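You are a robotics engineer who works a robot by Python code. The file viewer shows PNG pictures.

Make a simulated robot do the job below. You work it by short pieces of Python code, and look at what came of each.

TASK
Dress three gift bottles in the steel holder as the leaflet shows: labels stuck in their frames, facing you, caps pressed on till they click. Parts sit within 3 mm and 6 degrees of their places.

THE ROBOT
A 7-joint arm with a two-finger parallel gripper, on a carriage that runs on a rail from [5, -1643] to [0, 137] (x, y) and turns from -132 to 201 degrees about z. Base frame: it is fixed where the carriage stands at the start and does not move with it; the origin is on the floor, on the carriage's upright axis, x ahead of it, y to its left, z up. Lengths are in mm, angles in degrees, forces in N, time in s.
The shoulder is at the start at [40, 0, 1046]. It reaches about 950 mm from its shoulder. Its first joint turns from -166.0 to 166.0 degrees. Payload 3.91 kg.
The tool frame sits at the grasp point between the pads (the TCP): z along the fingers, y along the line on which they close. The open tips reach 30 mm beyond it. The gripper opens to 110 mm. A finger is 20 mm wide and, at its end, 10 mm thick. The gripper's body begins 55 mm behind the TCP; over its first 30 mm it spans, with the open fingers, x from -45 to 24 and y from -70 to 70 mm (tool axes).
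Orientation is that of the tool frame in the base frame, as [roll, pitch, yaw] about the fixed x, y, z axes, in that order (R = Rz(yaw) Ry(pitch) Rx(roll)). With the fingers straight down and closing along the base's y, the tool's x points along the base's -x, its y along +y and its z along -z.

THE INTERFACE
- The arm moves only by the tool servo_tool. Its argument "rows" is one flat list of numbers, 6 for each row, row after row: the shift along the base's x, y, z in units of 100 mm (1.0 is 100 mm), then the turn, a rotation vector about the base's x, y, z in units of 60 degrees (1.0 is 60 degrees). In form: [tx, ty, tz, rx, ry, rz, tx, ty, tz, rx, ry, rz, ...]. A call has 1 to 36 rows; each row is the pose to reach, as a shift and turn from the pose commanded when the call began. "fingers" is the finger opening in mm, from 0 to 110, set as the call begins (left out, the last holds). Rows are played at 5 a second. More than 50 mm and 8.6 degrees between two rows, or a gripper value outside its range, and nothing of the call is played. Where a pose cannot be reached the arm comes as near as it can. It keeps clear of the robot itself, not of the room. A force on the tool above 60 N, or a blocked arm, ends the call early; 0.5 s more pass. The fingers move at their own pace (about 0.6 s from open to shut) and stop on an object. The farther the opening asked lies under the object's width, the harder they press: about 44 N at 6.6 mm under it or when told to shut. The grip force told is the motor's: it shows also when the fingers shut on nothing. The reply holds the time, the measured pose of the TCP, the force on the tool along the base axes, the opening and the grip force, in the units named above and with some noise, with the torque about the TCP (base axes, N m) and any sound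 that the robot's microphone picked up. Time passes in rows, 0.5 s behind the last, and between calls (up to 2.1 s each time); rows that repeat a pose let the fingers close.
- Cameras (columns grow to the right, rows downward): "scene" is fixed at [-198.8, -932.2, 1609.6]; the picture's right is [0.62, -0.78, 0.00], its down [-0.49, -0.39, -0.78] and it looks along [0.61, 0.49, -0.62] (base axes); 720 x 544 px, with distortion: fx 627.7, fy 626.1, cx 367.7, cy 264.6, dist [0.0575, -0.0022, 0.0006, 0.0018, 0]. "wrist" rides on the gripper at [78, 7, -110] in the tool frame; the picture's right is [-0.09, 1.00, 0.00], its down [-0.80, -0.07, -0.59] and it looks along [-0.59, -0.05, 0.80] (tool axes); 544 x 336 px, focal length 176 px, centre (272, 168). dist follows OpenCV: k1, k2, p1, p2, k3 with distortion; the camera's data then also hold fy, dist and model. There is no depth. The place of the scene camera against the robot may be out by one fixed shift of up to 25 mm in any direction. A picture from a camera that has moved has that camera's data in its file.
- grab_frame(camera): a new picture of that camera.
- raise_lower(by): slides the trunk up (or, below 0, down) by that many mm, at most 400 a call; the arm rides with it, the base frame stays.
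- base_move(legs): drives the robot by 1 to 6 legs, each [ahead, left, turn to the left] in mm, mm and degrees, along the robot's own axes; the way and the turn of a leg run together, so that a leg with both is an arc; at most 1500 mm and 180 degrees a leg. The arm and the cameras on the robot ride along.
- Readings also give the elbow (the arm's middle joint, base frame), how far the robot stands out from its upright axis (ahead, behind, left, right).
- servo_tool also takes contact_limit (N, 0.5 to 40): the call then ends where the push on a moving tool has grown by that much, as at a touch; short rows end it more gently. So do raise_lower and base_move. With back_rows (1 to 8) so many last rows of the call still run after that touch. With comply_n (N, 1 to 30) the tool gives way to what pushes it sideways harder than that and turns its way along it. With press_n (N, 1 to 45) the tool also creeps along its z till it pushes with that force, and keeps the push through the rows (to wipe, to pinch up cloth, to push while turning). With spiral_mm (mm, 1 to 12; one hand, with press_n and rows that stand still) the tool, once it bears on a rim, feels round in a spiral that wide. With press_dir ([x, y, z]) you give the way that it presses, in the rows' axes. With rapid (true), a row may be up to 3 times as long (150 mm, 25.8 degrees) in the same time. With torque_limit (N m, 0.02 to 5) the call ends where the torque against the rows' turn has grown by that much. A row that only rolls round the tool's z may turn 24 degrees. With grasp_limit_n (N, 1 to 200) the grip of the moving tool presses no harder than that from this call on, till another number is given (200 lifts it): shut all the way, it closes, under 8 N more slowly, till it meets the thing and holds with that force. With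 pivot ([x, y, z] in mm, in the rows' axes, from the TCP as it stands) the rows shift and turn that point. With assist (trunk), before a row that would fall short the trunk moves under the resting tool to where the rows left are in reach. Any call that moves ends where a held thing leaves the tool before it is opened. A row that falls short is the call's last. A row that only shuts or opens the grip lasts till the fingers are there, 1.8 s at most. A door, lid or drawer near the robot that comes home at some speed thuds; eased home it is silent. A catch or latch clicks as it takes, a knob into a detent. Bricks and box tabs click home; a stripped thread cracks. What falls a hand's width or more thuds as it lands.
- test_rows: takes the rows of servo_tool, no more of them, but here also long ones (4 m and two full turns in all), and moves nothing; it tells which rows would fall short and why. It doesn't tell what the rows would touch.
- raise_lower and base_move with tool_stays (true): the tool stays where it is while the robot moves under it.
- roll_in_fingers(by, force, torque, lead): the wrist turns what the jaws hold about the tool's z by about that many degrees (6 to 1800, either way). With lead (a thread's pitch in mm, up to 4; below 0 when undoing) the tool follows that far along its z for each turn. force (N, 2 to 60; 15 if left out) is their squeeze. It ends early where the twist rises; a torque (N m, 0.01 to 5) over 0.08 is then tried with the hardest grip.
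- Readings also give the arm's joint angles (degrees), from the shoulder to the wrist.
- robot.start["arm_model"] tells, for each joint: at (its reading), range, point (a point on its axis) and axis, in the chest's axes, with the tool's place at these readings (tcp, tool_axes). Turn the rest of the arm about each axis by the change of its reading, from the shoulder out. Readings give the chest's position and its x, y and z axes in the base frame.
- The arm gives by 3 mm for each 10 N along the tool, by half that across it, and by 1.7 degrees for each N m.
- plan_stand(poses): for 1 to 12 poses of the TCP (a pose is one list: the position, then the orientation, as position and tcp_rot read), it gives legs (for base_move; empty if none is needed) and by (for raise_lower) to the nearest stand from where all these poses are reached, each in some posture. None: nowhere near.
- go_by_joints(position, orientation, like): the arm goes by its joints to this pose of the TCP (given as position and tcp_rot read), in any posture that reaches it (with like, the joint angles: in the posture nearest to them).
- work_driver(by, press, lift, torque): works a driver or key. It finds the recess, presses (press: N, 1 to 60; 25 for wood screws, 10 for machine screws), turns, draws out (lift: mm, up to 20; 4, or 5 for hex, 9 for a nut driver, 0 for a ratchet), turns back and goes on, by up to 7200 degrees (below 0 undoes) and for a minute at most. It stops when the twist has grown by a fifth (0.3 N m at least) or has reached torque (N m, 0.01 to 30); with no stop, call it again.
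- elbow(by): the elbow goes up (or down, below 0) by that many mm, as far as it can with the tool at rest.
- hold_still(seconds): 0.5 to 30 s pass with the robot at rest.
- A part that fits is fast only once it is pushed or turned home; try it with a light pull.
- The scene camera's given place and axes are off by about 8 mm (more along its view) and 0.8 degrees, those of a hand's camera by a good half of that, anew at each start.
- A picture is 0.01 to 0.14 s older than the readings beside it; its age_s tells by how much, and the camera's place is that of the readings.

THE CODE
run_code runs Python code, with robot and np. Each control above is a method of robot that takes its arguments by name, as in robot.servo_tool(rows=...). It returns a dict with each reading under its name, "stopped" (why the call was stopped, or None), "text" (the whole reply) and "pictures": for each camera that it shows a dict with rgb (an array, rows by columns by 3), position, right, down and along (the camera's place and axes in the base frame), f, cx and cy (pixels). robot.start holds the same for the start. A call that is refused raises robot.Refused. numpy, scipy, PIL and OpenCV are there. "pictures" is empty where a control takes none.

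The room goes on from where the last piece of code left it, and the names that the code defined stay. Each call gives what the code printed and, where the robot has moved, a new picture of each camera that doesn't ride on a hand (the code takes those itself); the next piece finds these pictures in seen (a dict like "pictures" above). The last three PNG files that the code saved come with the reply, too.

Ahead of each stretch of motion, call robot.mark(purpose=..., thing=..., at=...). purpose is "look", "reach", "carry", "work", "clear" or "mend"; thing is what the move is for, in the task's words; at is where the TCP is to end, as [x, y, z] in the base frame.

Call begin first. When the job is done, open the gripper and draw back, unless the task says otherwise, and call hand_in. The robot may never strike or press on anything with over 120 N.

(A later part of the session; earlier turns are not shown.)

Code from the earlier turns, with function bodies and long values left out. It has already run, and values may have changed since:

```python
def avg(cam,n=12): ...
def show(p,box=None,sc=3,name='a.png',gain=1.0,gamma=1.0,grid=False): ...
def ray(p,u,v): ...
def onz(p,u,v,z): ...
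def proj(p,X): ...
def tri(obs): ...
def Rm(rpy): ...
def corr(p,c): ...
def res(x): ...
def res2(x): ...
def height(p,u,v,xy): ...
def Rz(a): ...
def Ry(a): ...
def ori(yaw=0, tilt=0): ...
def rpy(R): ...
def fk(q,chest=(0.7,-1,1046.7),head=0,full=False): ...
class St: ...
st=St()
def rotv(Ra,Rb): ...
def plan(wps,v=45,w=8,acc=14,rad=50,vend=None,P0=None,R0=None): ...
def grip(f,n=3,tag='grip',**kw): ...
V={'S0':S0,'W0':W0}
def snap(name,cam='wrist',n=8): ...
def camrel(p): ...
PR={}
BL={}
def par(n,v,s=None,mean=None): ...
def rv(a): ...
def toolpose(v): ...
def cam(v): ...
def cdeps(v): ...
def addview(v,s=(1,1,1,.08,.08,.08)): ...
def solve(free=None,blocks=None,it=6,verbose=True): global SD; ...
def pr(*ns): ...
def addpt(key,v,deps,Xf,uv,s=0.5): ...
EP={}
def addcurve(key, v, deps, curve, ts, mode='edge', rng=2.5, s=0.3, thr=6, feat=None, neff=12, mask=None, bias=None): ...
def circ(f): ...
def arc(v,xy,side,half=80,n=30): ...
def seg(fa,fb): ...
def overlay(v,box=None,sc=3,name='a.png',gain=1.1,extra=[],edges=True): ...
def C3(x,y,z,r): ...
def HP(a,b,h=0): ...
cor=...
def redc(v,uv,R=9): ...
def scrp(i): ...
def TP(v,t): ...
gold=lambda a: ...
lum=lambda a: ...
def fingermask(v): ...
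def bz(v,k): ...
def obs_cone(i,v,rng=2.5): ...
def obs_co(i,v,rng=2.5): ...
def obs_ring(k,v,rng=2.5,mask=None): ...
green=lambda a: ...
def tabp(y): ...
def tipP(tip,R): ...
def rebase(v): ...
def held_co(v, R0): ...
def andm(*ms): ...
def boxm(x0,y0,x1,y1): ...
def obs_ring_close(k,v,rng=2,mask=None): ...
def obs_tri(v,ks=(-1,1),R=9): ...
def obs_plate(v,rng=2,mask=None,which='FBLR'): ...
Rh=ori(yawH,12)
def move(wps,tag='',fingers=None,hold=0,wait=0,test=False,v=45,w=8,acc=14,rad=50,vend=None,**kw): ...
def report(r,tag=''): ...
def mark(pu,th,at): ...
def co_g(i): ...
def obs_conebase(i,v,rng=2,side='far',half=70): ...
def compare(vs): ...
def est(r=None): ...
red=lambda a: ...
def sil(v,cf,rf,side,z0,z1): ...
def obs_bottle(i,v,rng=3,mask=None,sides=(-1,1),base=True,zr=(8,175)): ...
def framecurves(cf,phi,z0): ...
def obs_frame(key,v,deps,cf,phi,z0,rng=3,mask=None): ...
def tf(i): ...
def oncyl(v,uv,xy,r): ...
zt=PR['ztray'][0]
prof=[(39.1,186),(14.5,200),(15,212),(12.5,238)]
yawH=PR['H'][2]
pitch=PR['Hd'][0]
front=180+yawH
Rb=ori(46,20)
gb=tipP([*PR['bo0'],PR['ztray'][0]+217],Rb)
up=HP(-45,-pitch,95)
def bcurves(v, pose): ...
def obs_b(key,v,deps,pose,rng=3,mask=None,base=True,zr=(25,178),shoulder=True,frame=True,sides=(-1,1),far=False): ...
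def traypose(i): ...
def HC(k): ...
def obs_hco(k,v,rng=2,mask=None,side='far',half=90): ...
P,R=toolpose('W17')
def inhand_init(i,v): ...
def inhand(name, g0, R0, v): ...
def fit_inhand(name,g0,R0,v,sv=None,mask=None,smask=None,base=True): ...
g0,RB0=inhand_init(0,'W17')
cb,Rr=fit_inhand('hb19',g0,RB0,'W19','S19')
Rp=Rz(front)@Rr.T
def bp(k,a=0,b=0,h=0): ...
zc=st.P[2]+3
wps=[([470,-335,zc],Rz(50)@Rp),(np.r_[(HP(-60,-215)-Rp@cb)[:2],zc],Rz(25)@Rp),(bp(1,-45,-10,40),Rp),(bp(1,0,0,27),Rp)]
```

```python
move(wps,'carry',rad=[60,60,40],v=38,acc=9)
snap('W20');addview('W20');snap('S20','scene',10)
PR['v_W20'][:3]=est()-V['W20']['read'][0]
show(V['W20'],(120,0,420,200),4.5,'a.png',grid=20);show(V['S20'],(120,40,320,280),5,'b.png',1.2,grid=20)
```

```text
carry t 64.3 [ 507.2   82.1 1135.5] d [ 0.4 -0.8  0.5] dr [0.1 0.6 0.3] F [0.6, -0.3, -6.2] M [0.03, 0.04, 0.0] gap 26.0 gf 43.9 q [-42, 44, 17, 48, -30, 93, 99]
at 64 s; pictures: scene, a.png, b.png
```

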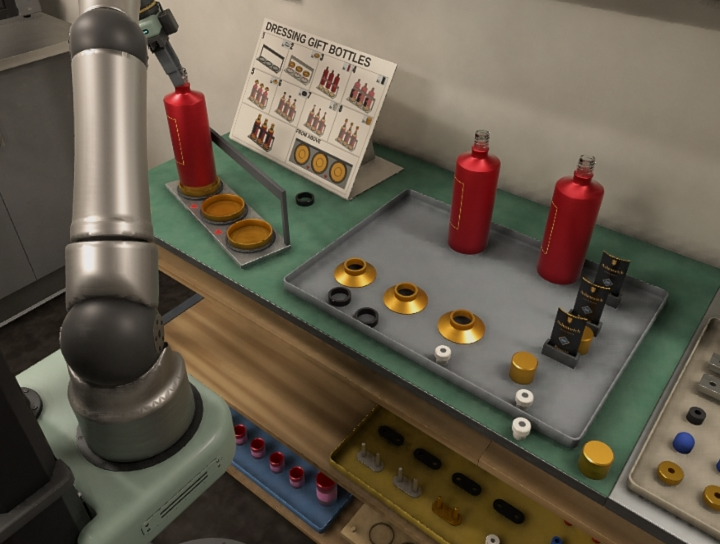

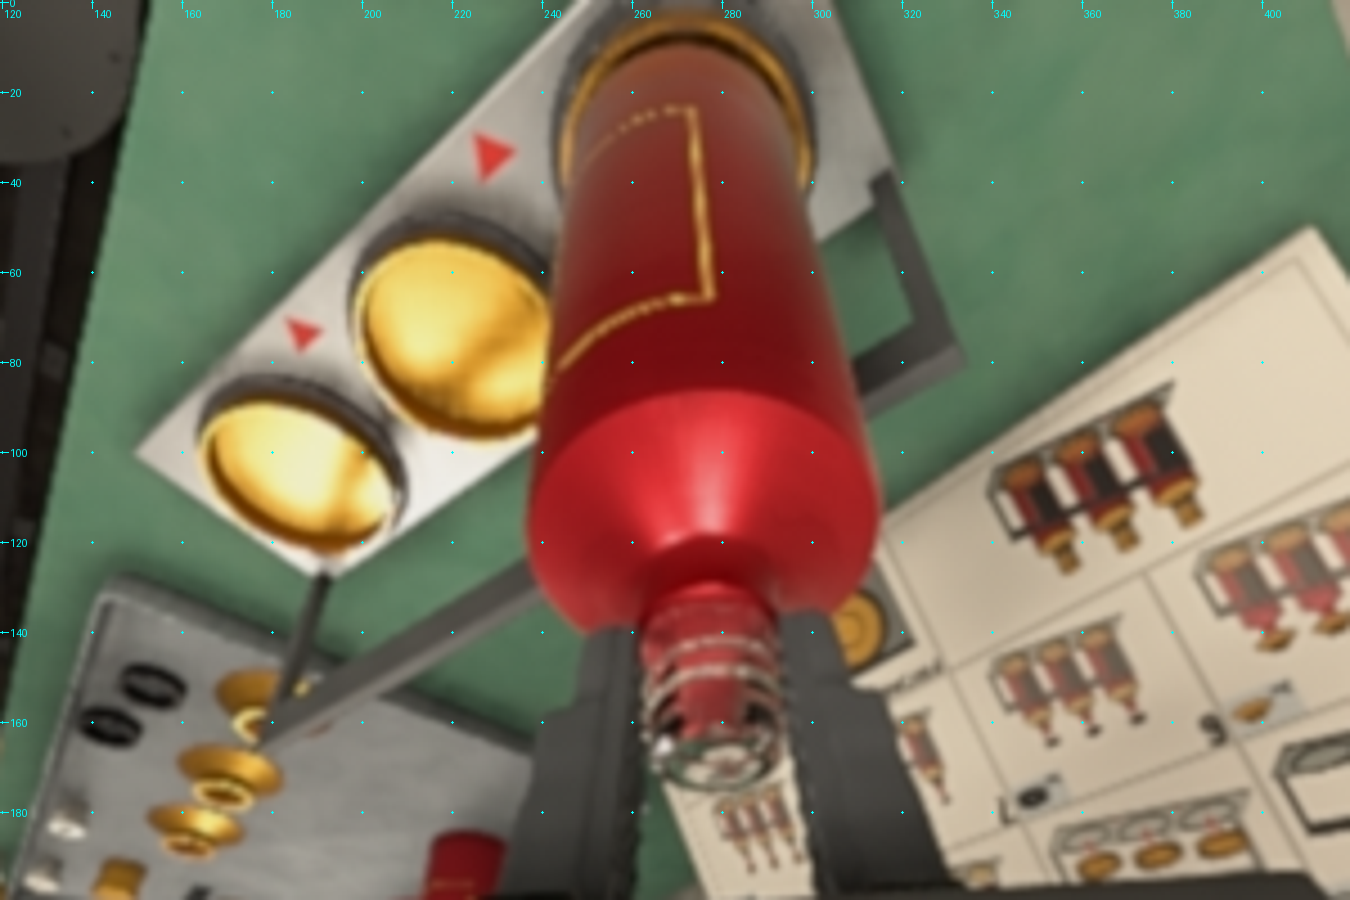

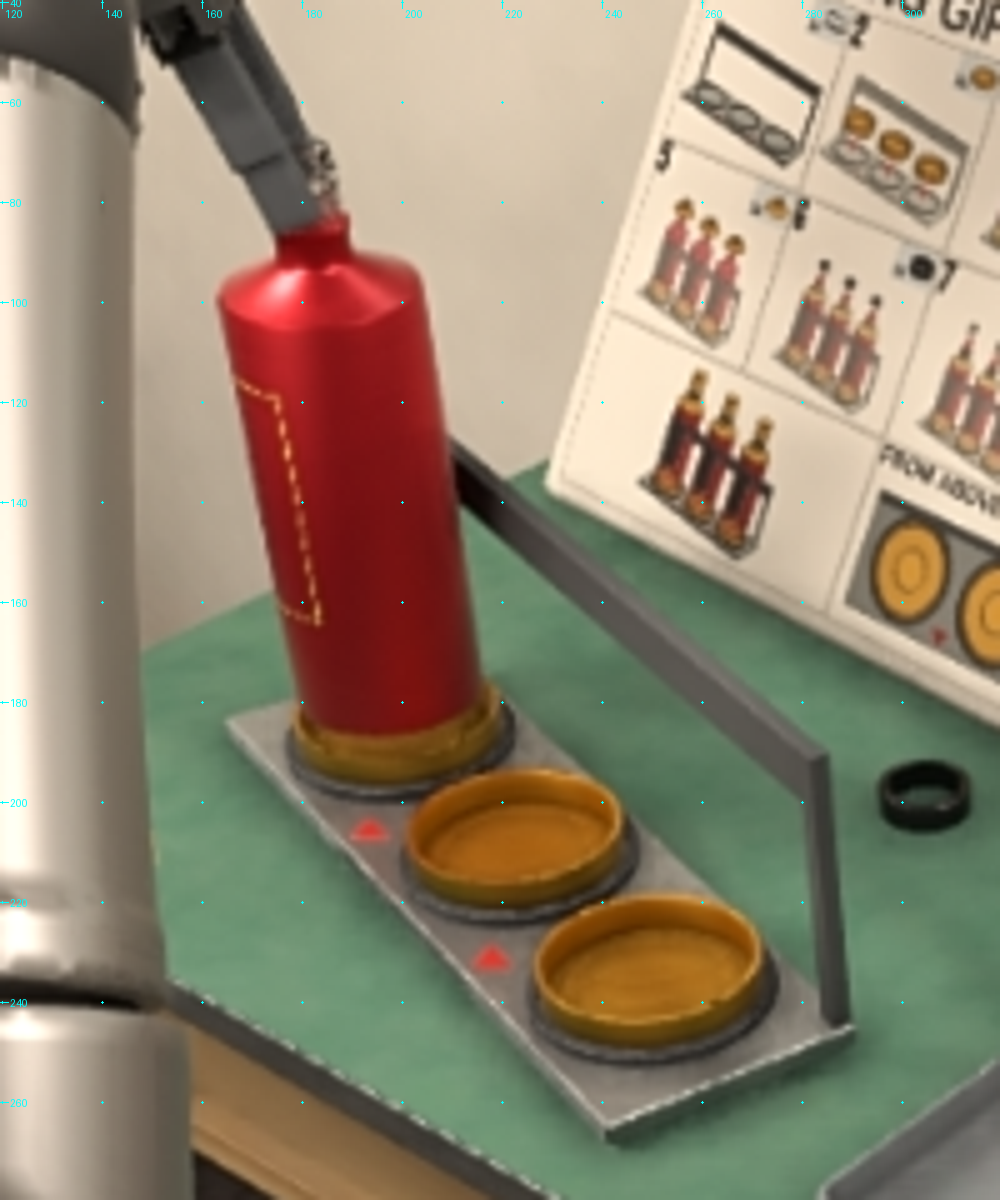

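```python
bm=lambda U:~((U[:,0]>233)&(U[:,0]<320))
obs_tri('W20',R=7);solve(free=['v_W20'])
obs_plate('W20',2,andm(bm,lambda U:U[:,1]<130),'RB');solve(free=['v_W20'])
addcurve('plL','W20',['H','Hd'],seg(cor['FL'],cor['BL']),np.linspace(.1,.8,20),'edge',2,feat=green,thr=3,neff=4)
obs_hco(-1,'W20',2);solve(free=['v_W20']);pr('v_W20')
cb,Rr=fit_inhand('hb20',g0,RB0,'W20','S20',base=False)
P,R=toolpose('W20');print('base-coaster',P+R@cb-HC(1),'tool-cmd',P-st.P,rotv(st.R,R))
c=P+R@cb
overlay('W20',(220,0,330,100),9,'a.png',extra=[C3(*c,39),C3(*(HC(1)+[0,0,18.4]),42)])
```

```text
cost 1.6 step 0.003
cost 17.9 step 0.006
cost 38.0 step 0.006
v_W20 [ 0.44 -0.86 -3.    0.03 -0.02  0.02] +- [0.44 0.38 0.47 0.07 0.07 0.07]
hb20 [ 0.31  0.   -2.31  0.68 -0.21 -1.27] +- [0.13 0.17 0.3  0.1  0.07 0.24] base [511.5  72.9 888.6] axis tilt [0.7 0.4] az 163.7
base-coaster [-2.72850961 -1.91607885 27.00039754] tool-cmd [ 0.87758526 -1.6526971  -2.47181203] [0.10204806 0.53640215 0.32079908]
at 64 s; pictures: a.png
```

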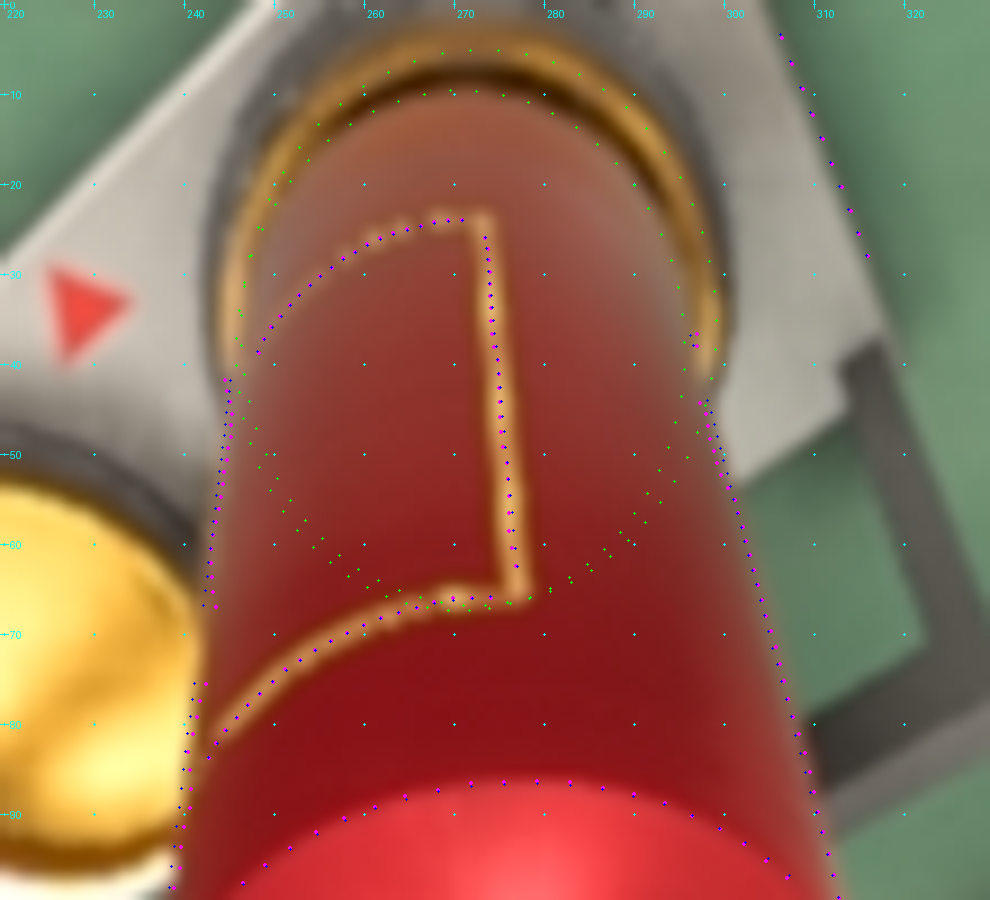

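```python
def drop(v,pref=''):
    for k in [k for k in BL if k.endswith('@'+v) and k.startswith(pref)]: BL.pop(k);EP.pop(k,None)
def addview(v,s=(.5,.5,.5,.06,.06,.06)):
    m=np.r_[est()-V[v]['read'][0],0,0,0];par('v_'+v,m,s)
drop('W20');drop('S20');addview('W20')
obs_tri('W20',R=7)
def obs_corim(k,v,rng=2,half=95,mask=None):
    addcurve('corim%d'%k,v,['H','Hd','hc%d'%k,'cod'],circ(lambda:(*(HC(k)+[0,0,PR['cod'][1]]),42)),arc(v,HC(k),'near',half),'bright',rng,feat=lambda a:a[...,0],neff=12,thr=4,s=.25,mask=mask)
obs_corim(1,'W20');solve(free=['v_W20']);obs_corim(1,'W20',1.5);solve(free=['v_W20']);pr('v_W20')
cb,Rr=fit_inhand('hb20',g0,RB0,'W20',None,base=False)
P,R=toolpose('W20');print('wrist only base-coaster',P+R@cb-HC(1))
cb,Rr=fit_inhand('hb20',g0,RB0,'W20','S20',base=False)
solve(free=['v_W20','hb20']);pr('v_W20','hb20');cb,Rr=inhand('hb20',g0,RB0,'W20')[0]()
P,R=toolpose('W20');print('base-coaster',P+R@cb-HC(1),'tool-cmd',P-st.P,rotv(st.R,R),np.degrees((R@Rr)[:2,2]))
c=P+R@cb
overlay('W20',(220,0,330,100),9,'a.png',extra=[C3(*c,39)])
overlay('S20',(155,80,255,210),9,'b.png',extra=[C3(*c,39),C3(*(HC(1)+[0,0,18.4]),43.5)])
```

```text
cost 19.5 step 0.006
cost 19.8 step 0.009
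v_W20 [ 0.9   0.51 -0.25  0.02 -0.02 -0.02] +- [0.27 0.26 0.45 0.05 0.05 0.06]
hb20 [-0.03 -0.06 -0.25  0.49 -0.36 -0.85] +- [0.17 0.17 0.67 0.11 0.09 0.26] base [512.3  74.4 889.5] axis tilt [0.8  0.19] az 164.0
wrist only base-coaster [-2.01263308 -0.4719195  27.92291556]
hb20 [-0.21 -0.14  0.8   0.48 -0.46 -1.35] +- [0.13 0.17 0.29 0.1  0.07 0.25] base [512.2  74.1 888.6] axis tilt [0.89 0.14] az 163.5
cost 64.2 step 0.007
v_W20 [ 0.8   0.47 -0.6   0.02 -0.04 -0.03] +- [0.23 0.25 0.36 0.05 0.05 0.06]
hb20 [-0.16 -0.12  0.47  0.5  -0.43 -1.33] +- [0.14 0.17 0.44 0.1  0.08 0.25]
base-coaster [-2.10824868 -0.78359195 26.94511582] tool-cmd [ 1.24065669 -0.32965131 -0.06955713] [0.08834256 0.51972895 0.26231531] [0.85041901 0.17916671]
at 64 s; pictures: a.png, b.png
```

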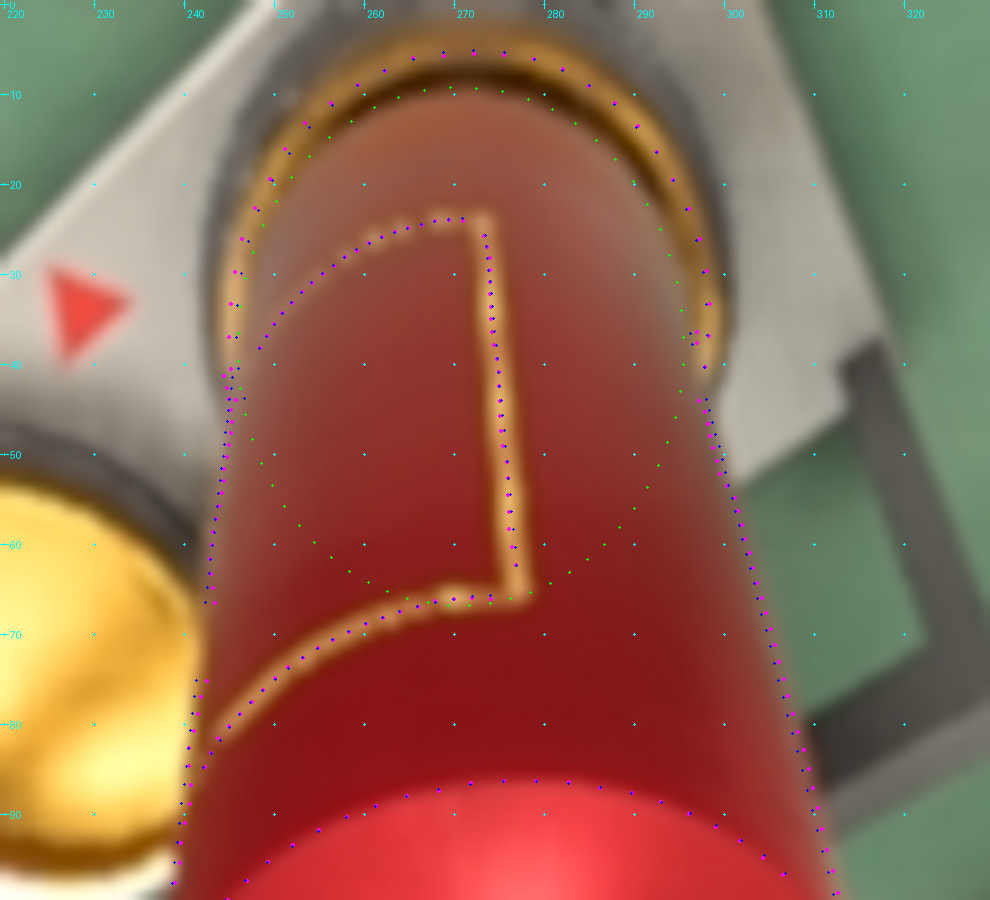

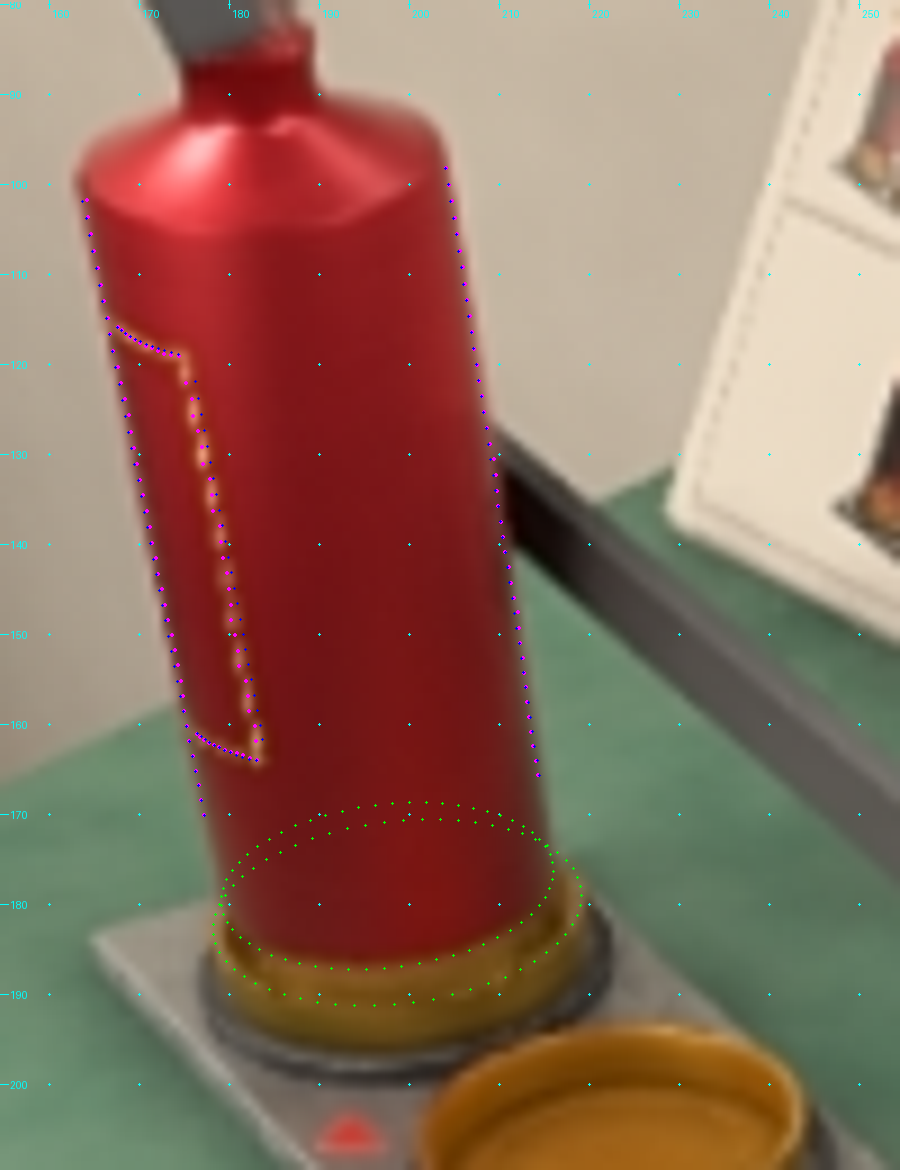

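```python
rebase('W20')
Rp=Rz(front+0.3)@Rr.T
move([(bp(1,0,0,22),Rp),(bp(1,0,0,0),Rp)],'set',v=6,rad=2,contact_limit=4)
r=st.last;print(est()+Rm(r['tcp_rot'])@cb-HC(1))
snap('W21');addview('W21');snap('S21','scene',10)
show(V['W21'],(220,0,330,100),7,'a.png',grid=20);show(V['S21'],(155,80,255,210),7,'b.png',1.2,grid=20)
```

```text
set t 66.1 [ 506.3   82.1 1111.4] d [0. 0. 0.] dr [0. 0. 0.] F [-0.2, 1.5, -5.6] M [0.07, 0.05, -0.03] gap 26.0 gf 43.9 q [-42, 43, 16, 54, -30, 88, 101] STOP:stopped in row 5: the force on the tool changed by as much as was asked; the commanded pose now lies on the ro 
[-1.71869705  0.52720753  4.26609683]
at 66 s; pictures: scene, a.png, b.png
```

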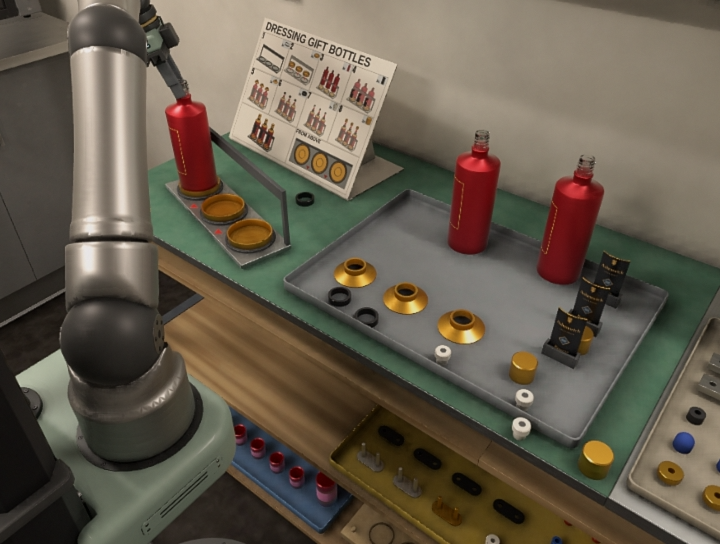

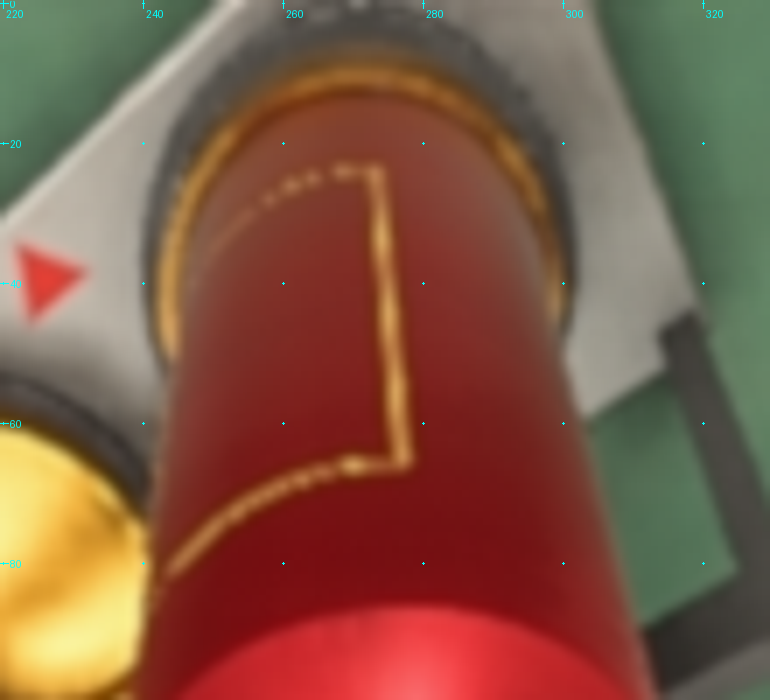

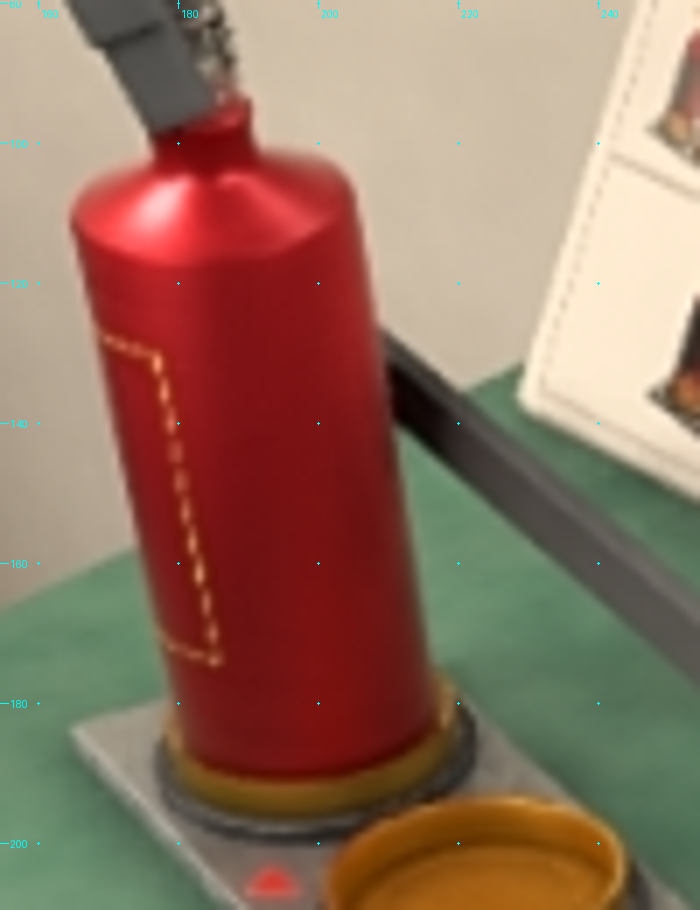

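```python
st.P=est();st.R=Rm(st.last['tcp_rot'])
up=st.P-55*st.R[:,2]
mark('clear','first bottle',up)
rows,P,R=plan([up],v=25)
rows=np.vstack([[0,0,-.008,0,0,0]]*2+[rows])
r=robot.servo_tool(rows=rows.ravel().tolist(),fingers=48);st.P=P;report(r,'clear')
snap('W22');addview('W22');snap('S22','scene',10)
Rb=ori(-20,20);gb=tipP([*PR['bo1'],PR['ztray'][0]+216],Rb)
wps=[([520,-120,1180],ori(-30,20)),(gb-60*Rb[:,2]+[-10,5,5],Rb),(gb,Rb)]
move(wps,test=True,rad=[120,40],vend=(20,14))
mark('reach','second bottle',gb)
move(wps,'b1',rad=[120,40],vend=(20,14))
print(est()-st.P)
snap('W23');addview('W23');snap('S23','scene',10)
overlay('W23',(170,0,390,220),4,'a.png',extra=[C3(*PR['bo1'],zt+h,r) for r,h in prof])
show(V['W22'],(120,0,420,200),4,'b.png')
```

```text
clear t 68.3 [ 490.8   95.3 1163.9] d [-1.4 -0.9 -0.1] dr [ 0.5 -0.5  0. ] F [-0.5, -0.4, 0.5] M [0.02, -0.02, -0.01] gap 47.9 gf 0.0 q [-45, 43, 16, 44, -30, 96, 99]  
 19 rows every row is in reach
b1 t 72.5 [ 707.1 -484.3 1096.7] d [ 0.2 -1.8 -1.4] dr [ 0.3 -0.4 -0.4] F [0.1, -0.2, 0.0] M [0.03, -0.01, 0.03] gap 47.9 gf 0.0 q [15, 35, 10, 69, -11, 57, 17]  
[-0.7349736  -0.51197006 -0.15283476]
at 73 s; pictures: scene, a.png, b.png
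```

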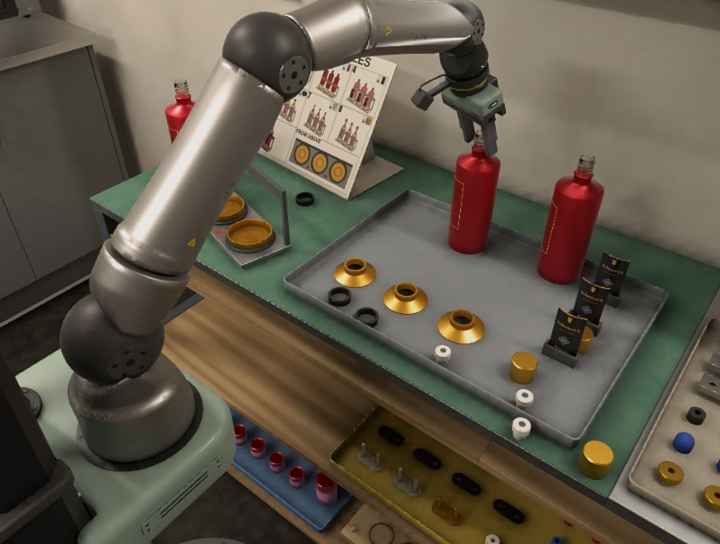

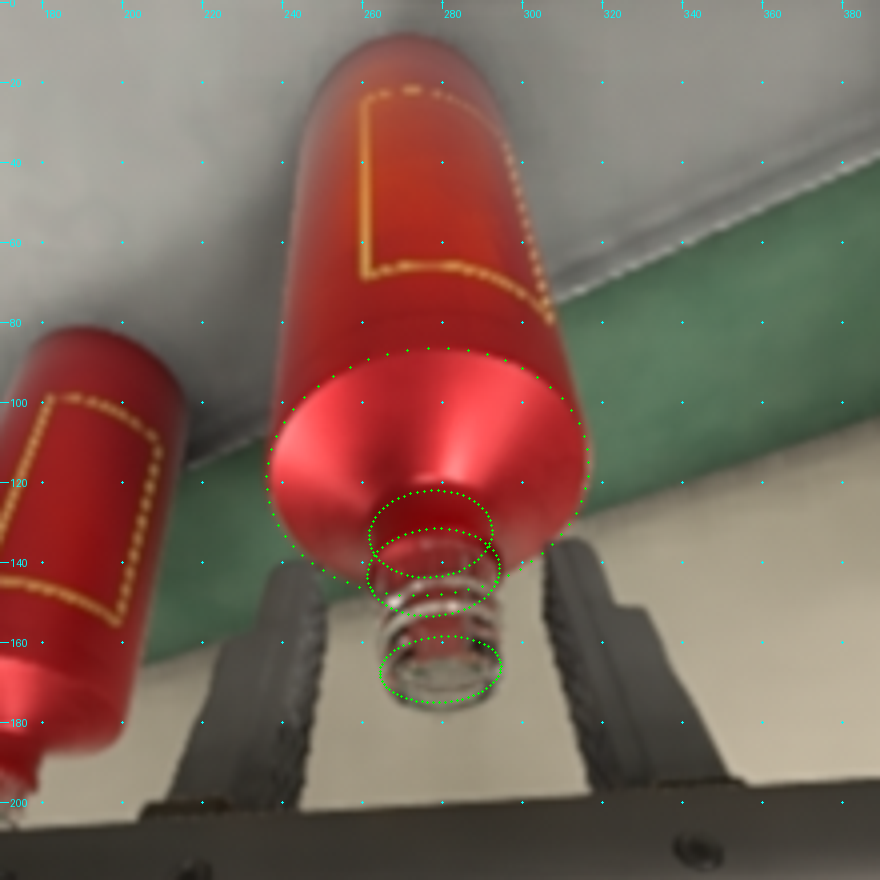

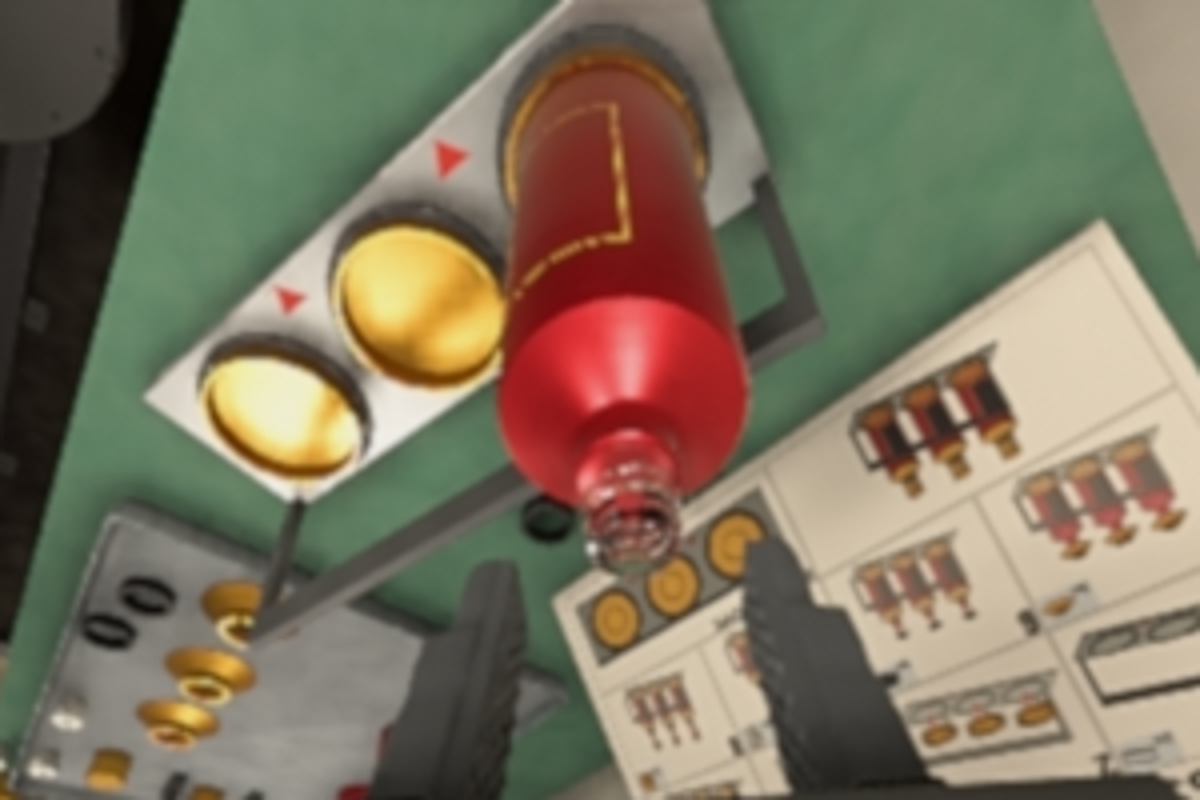

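```python
def trim(k=0.3,kr=None):
    kr=k if kr is None else kr
    st.P=st.P+k*(est()-st.P);st.R=rv(kr*rotv(st.R,Rm(st.last['tcp_rot'])))@st.R
def move(wps,tag='',fingers=None,hold=0,wait=0,test=False,v=45,w=8,acc=14,rad=50,vend=None,tr=0.25,**kw):
    rows,P,R=plan(wps,v,w,acc,rad,vend)
    if hold: rows=np.vstack([rows]+[rows[-1:]]*hold)
    if wait: rows=np.vstack([np.zeros((wait,6)),rows])
    if test:
        idx=np.unique(np.linspace(0,len(rows)-1,min(36,len(rows))).round().astype(int))
        t=robot.test_rows(rows=rows[idx].ravel().tolist());print(tag,len(rows),'rows',t['text']);return t
    assert len(rows)<=36,len(rows)
    if fingers is not None: kw['fingers']=float(fingers)
    r=robot.servo_tool(rows=rows.ravel().tolist(),**kw)
    if r['stopped']:
        al=np.vstack([np.zeros(6),rows]);ts=np.linspace(0,len(rows),40*len(rows)+1);X=np.stack([np.interp(ts,np.arange(len(al)),al[:,j]) for j in range(6)],1)
        j=np.argmin(np.linalg.norm(st.P+100*X[:,:3]-est(r),axis=1));st.P=st.P+100*X[j,:3];st.R=rv(60*X[j,3:])@st.R
    else: st.P,st.R=P,R
    report(r,tag)
    if not r['stopped'] and tr: trim(tr)
    return r
def report(r,tag=''):
    st.last=r;P=est(r);R=Rm(r['tcp_rot'])
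    st.log.append((tag,st.P.copy(),st.R.copy(),r))
    extra=[l for l in r['text'].split('\n') if not any(l.startswith(k) for k in ['time_s','position','tcp_rot','force:','moment','finger_gap','gripper_force','joint','elbow','trunk travel','robot x','stands out','chest','stopped in'])]
    print(tag,'t',r['time_s'],P.round(1),'d',(P-st.P).round(1),'dr',rotv(st.R,R).round(1),'F',r['force'],'M',r['moment'],'gap',r['finger_gap'],'gf',r['gripper_force'],'q',np.round(r['joint angles']).astype(int).tolist(),'STOP:'+r['stopped'][:100] if r['stopped'] else '',extra or '')
trim(0.7)
for rng in(3,1.5):
    obs_b('b1','W23',['bo1','fr1','ztray'],traypose(1),rng);obs_b('b2','W23',['bo2','fr2','ztray'],traypose(2),rng);solve(free=['v_W23','fr1','fr2'],verbose=False)
pr('v_W23','fr1','fr2')
# the standing left bottle
par('hbz',3.5,1.5)
def standpose(k): return lambda:(HP(0,k*PR['Hd'][0],PR['hbz'][0])+np.r_[PR['sb%d'%k][:2],0],Rz(PR['sb%d'%k][2]))
par('sb1',[0,0,164],[2,2,5]);obs_tri('W22',R=6);obs_corim(1,'W22')
for rng in(3,1.5):
    for v in('W22','S22'): obs_b('sb1',v,['sb1','H','hbz'],standpose(1),rng,base=False,shoulder=v=='W22')
    solve(free=['sb1','hbz','v_W22'],verbose=False)
pr('sb1','hbz','v_W22')
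g0,RB0=inhand_init(1,'W23');g0[1]=0
Rr=RB0;cb=g0-228*Rr[:,2];Rp=Rz(front)@Rr.T
grip(15,3)
zc=st.P[2]+48
wps=[np.r_[st.P[:2]+[-8,0],zc],([440,-380,zc],Rz(-14)@Rp),(np.r_[(HP(-62,-205)-Rp@cb)[:2],zc],Rz(-6)@Rp),(bp(0,-45,-15,40),Rp),(bp(0,0,0,26),Rp)]
mark('carry','second bottle',bp(0,0,0,4))
move(wps,'carry',rad=[25,80,60,40],v=38,acc=9,tr=0)
snap('W24');addview('W24');snap('S24','scene',10)
obs_tri('W24',R=6);obs_corim(0,'W24');solve(free=['v_W24']);obs_corim(0,'W24',1.5);solve(free=['v_W24']);pr('v_W24')
cb,Rr=fit_inhand('hb24',g0,RB0,'W24',None,base=False)
P,R=toolpose('W24');print('base-coaster',P+R@cb-HC(0),'tool-cmd',P-st.P,rotv(st.R,R))
overlay('W24',(200,0,350,100),7,'a.png',extra=[C3(*(P+R@cb),39)])
```

```text
v_W23 [-0.66  0.81  0.69  0.03  0.02 -0.05] +- [0.14 0.12 0.2  0.04 0.04 0.04]
fr1 [138.54] +- [0.22]
fr2 [117.3] +- [0.14]
sb1 [ -0.25   0.59 163.92] +- [0.16 0.19 0.29]
hbz [3.5] +- [0.27]
v_W22 [ 0.15 -0.75  0.52 -0.03 -0.05 -0.06] +- [0.25 0.27 0.39 0.05 0.05 0.06]
grip t 73.5 [ 705.7 -483.3 1099.8] d [-0.8 -0.5  1.8] dr [ 0.1 -0.2  0.1] F [0.8, -0.3, 2.9] M [-0.06, 0.1, 0.01] gap 25.8 gf 44.2 q [15, 35, 10, 69, -11, 57, 17]  ['mean force: [0.58, 0.15, 2.79]']
carry t 79.1 [ 472.   -35.2 1131.2] d [-0.1  0.8  0.1] dr [ 0.1 -0.1  0.2] F [0.1, 0.0, -5.4] M [-0.02, 0.08, -0.01] gap 25.4 gf 43.5 q [-2, 19, 49, 95, -32, 60, 56]  
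code13:103: RuntimeWarning: invalid value encountered in scalar divide
  return (xx*w).sum()/w.sum()+max(0,u0-R-3),(yy*w).sum()/w.sum()+v0-R
cost nan step nan
cost nan step nan
v_W24 [nan nan nan nan nan nan] +- [nan nan nan nan nan nan]
code14:10: RuntimeWarning: invalid value encountered in cast
  U=proj(c,[TP(v,t) for t in pts]);cv2.fillConvexPoly(m,cv2.convexHull(U.round().astype(np.int32)),1)
code14:13: RuntimeWarning: invalid value encountered in cast
  return lambda U:m[np.clip(U[:,1].round().astype(int),0,335),np.clip(U[:,0].round().astype(int),0,543)]==0
Traceback (most recent call last):
  File "code37", line 48, in <module>
    cb,Rr=fit_inhand('hb24',g0,RB0,'W24',None,base=False)
          ~~~~~~~~~~^^^^^^^^^^^^^^^^^^^^^^^^^^^^^^^^^^^^^
  File "code31", line 17, in fit_inhand
    solve(free=[name],verbose=False)
    ~~~~~^^^^^^^^^^^^^^^^^^^^^^^^^^^
  File "code13", line 44, in solve
    if np.abs(d).max()<0.01: break
       ~~~~~~~~~~~~~^^
ValueError: zero-size array to reduction operation maximum which has no identity
at 79 s; pictures: scene
```

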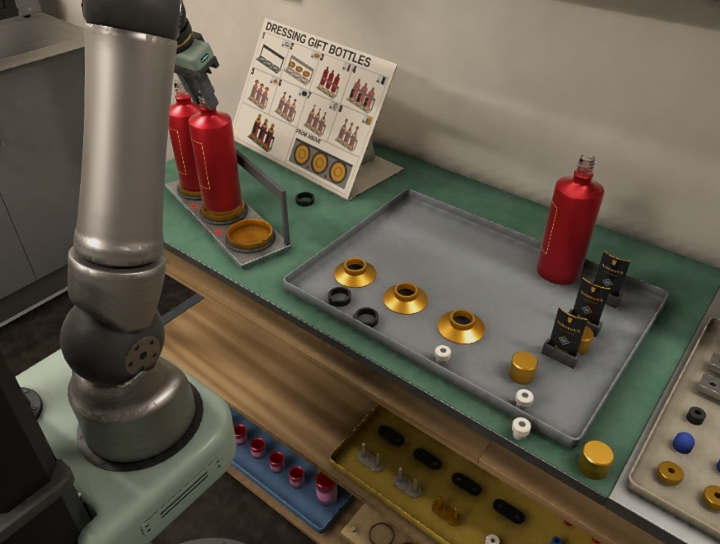

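```python
def obs_tri(v,ks=(-1,1),R=9):
    for k in ks:
        f=lambda k=k:HP(PR['Ht'][0],k*PR['Ht'][1]);uv=proj(cam(v),f())[0]
        if not(R+3<uv[0]<540-R and R<uv[1]<335-R): continue
        c=redc(v,uv,R)
        if np.all(np.isfinite(c)) and np.linalg.norm(c-uv)<3: addpt('tri%d'%k,v,['H','Ht'],f,c,0.3)
drop('W24');addview('W24')
for rng in(2.5,1.5):
    obs_corim(0,'W24',rng);obs_corim(-1,'W24',rng,half=60);obs_b('sb1','W24',['sb1','H','hbz'],standpose(1),rng,base=False,mask=lambda U:U[:,0]>322)
    solve(free=['v_W24'])
pr('v_W24')
cb,Rr=fit_inhand('hb24',g0,RB0,'W24',None,base=False)
P,R=toolpose('W24');print('base-coaster',P+R@cb-HC(0),'tool-cmd',P-st.P,rotv(st.R,R))
overlay('W24',(150,0,420,200),5,'a.png',extra=[C3(*(P+R@cb),39)])
```

```text
cost 79.4 step 0.018
cost 78.2 step 0.008
v_W24 [ 0.71  0.76  0.89 -0.12 -0.01  0.06] +- [0.22 0.2  0.23 0.05 0.05 0.05]
hb24 [-0.01 -0.03 -0.51 -0.32  0.09 -0.76] +- [0.17 0.16 0.64 0.09 0.09 0.27] base [484.  -34.  888.7] axis tilt [-0.31 -0.25] az 163.7
base-coaster [ 1.56588486  0.87890182 27.15084784] tool-cmd [ 0.4807285  -0.11405284  0.64265016] [-0.03050765 -0.13252646  0.23119557]
at 79 s; pictures: a.png
```

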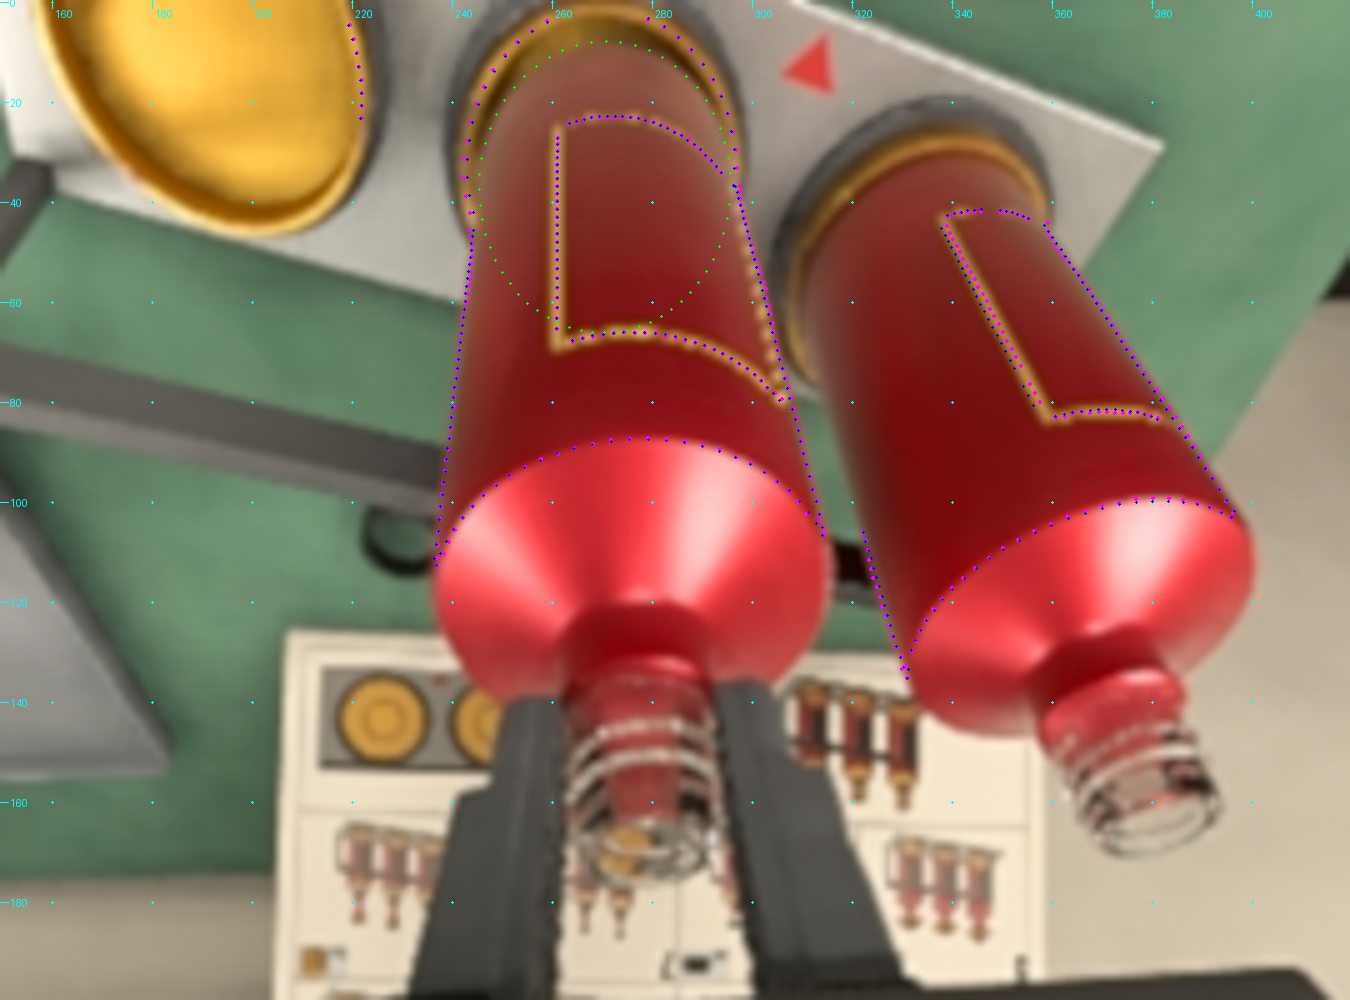

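```python
def part_rebase(v,k=0.6):
    P,R=toolpose(v);st.P=st.P+k*(P-st.P);st.R=rv(k*rotv(st.R,R))@st.R
part_rebase('W24')
Rp=Rz(front+0.3)@Rr.T
move([(bp(0,0,-.3,22),Rp),(bp(0,0,-.3,0),Rp)],'set',v=6,rad=2,contact_limit=4)
r=st.last;print(est()+Rm(r['tcp_rot'])@cb-HC(0))
snap('W25');addview('W25');snap('S25','scene',10)
show(V['W25'],(220,0,330,100),6,'a.png',grid=20);show(V['S25'],(155,80,275,240),5,'b.png',1.2,grid=20)
```

```text
set t 80.8 [ 471.8  -35.5 1110.8] d [-0.5  0.8 -0. ] dr [-0.1  0.4 -0.1] F [-0.5, -0.3, -5.5] M [-0.03, 0.1, 0.03] gap 25.4 gf 44.0 q [-2, 21, 50, 97, -34, 58, 57] STOP:stopped in row 5: the force on the tool changed by as much as was asked; the commanded pose now lies 
[-2.0989324   0.13329178  6.1000077 ]
at 81 s; pictures: scene, a.png, b.png
```

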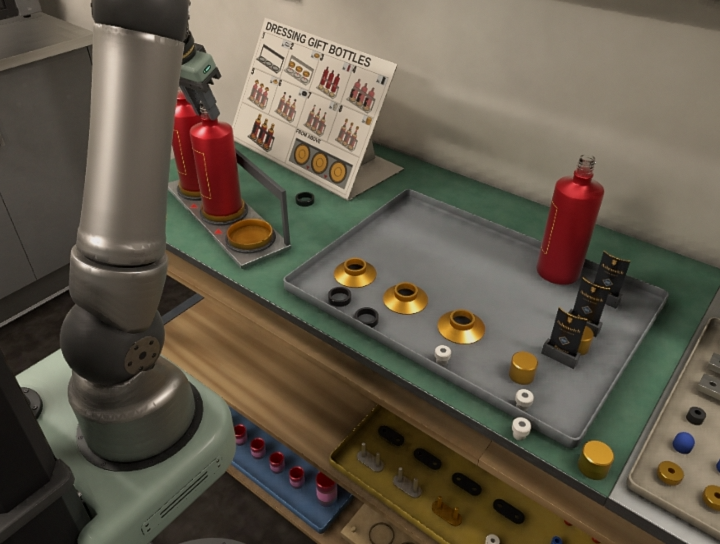

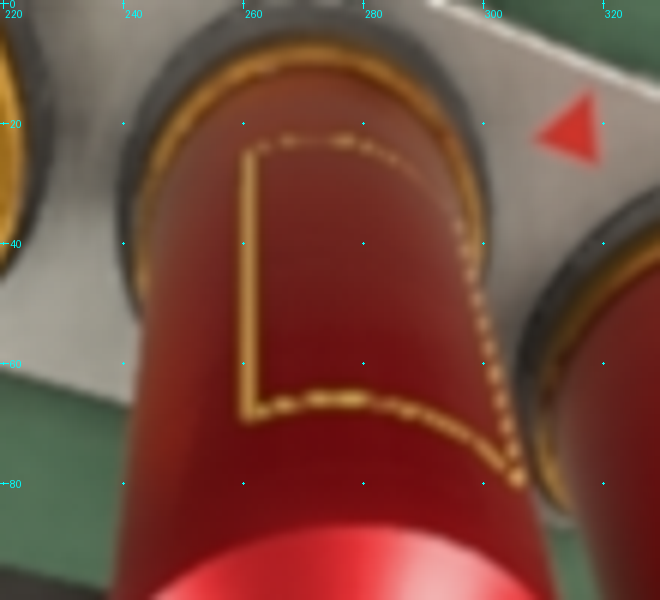

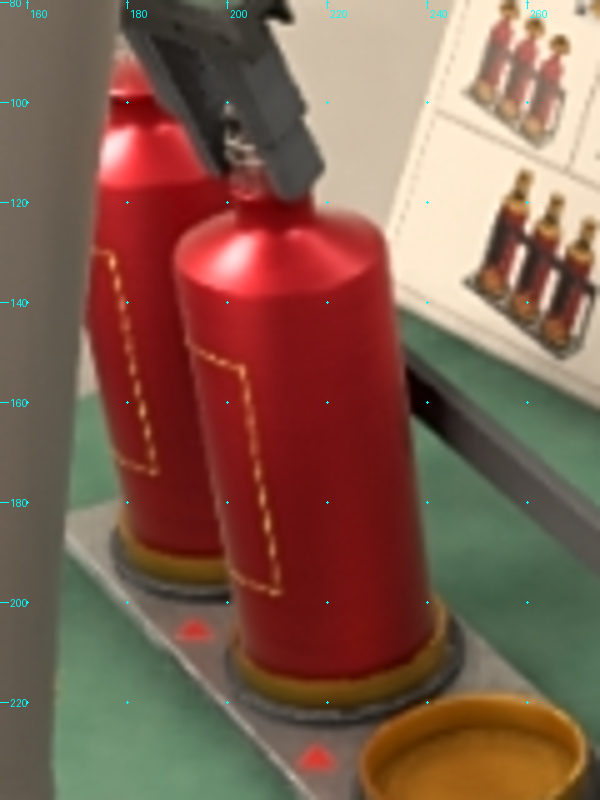

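```python
def release(th,f,back=55,sink=0.8,wps=None,**kw):
    wps=wps or [st.P-back*st.R[:,2]]
    rows,P,R=plan(wps,v=25,**kw);mark('clear',th,P)
    rows=np.vstack([[0,0,-sink/100,0,0,0]]*2+[rows])
    r=robot.servo_tool(rows=rows.ravel().tolist(),fingers=f)
    if r['stopped']: st.P=est(r);report(r,'clear');raise RuntimeError('stopped')
    st.P,st.R=P,R;report(r,'clear');trim(.25)
release('second bottle',48,sink=1.5)
snap('W26');addview('W26');snap('S26','scene',10)
Rb=ori(-35,30);gb=tipP([*PR['bo2'],PR['ztray'][0]+218.5],Rb)
wps=[([500,-250,1175],ori(-10,24)),(gb-55*Rb[:,2]+[-10,8,0],Rb),(gb,Rb)]
t=move(wps,test=True,rad=[120,40],vend=(20,14))
assert 'every row' in t['text']
mark('reach','third bottle',gb)
move(wps,'b2',rad=[120,40],vend=(20,14))
snap('W27');addview('W27')
overlay('W27',(170,0,390,220),4,'a.png',extra=[C3(*PR['bo2'],zt+h,r) for r,h in prof])
show(V['W26'],(120,0,420,200),4,'b.png')
```

```text
clear t 82.3 [ 451.9  -37.2 1163.2] d [-1.7  1.3  0.7] dr [ 0.4 -0.2  0. ] F [-0.8, 0.7, 0.5] M [0.0, 0.0, 0.03] gap 47.4 gf 0.2 q [0, 15, 52, 95, -29, 63, 54]  
 20 rows every row is in reach
b2 t 86.8 [ 731.5 -656.6 1097.5] d [-0.1  0.4 -0.9] dr [ 0.1  0.1 -0. ] F [1.3, -0.4, 0.1] M [0.02, 0.01, -0.02] gap 47.4 gf 0.0 q [32, 45, 23, 55, -29, 55, 27]
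at 87 s; pictures: scene, a.png, b.png
```

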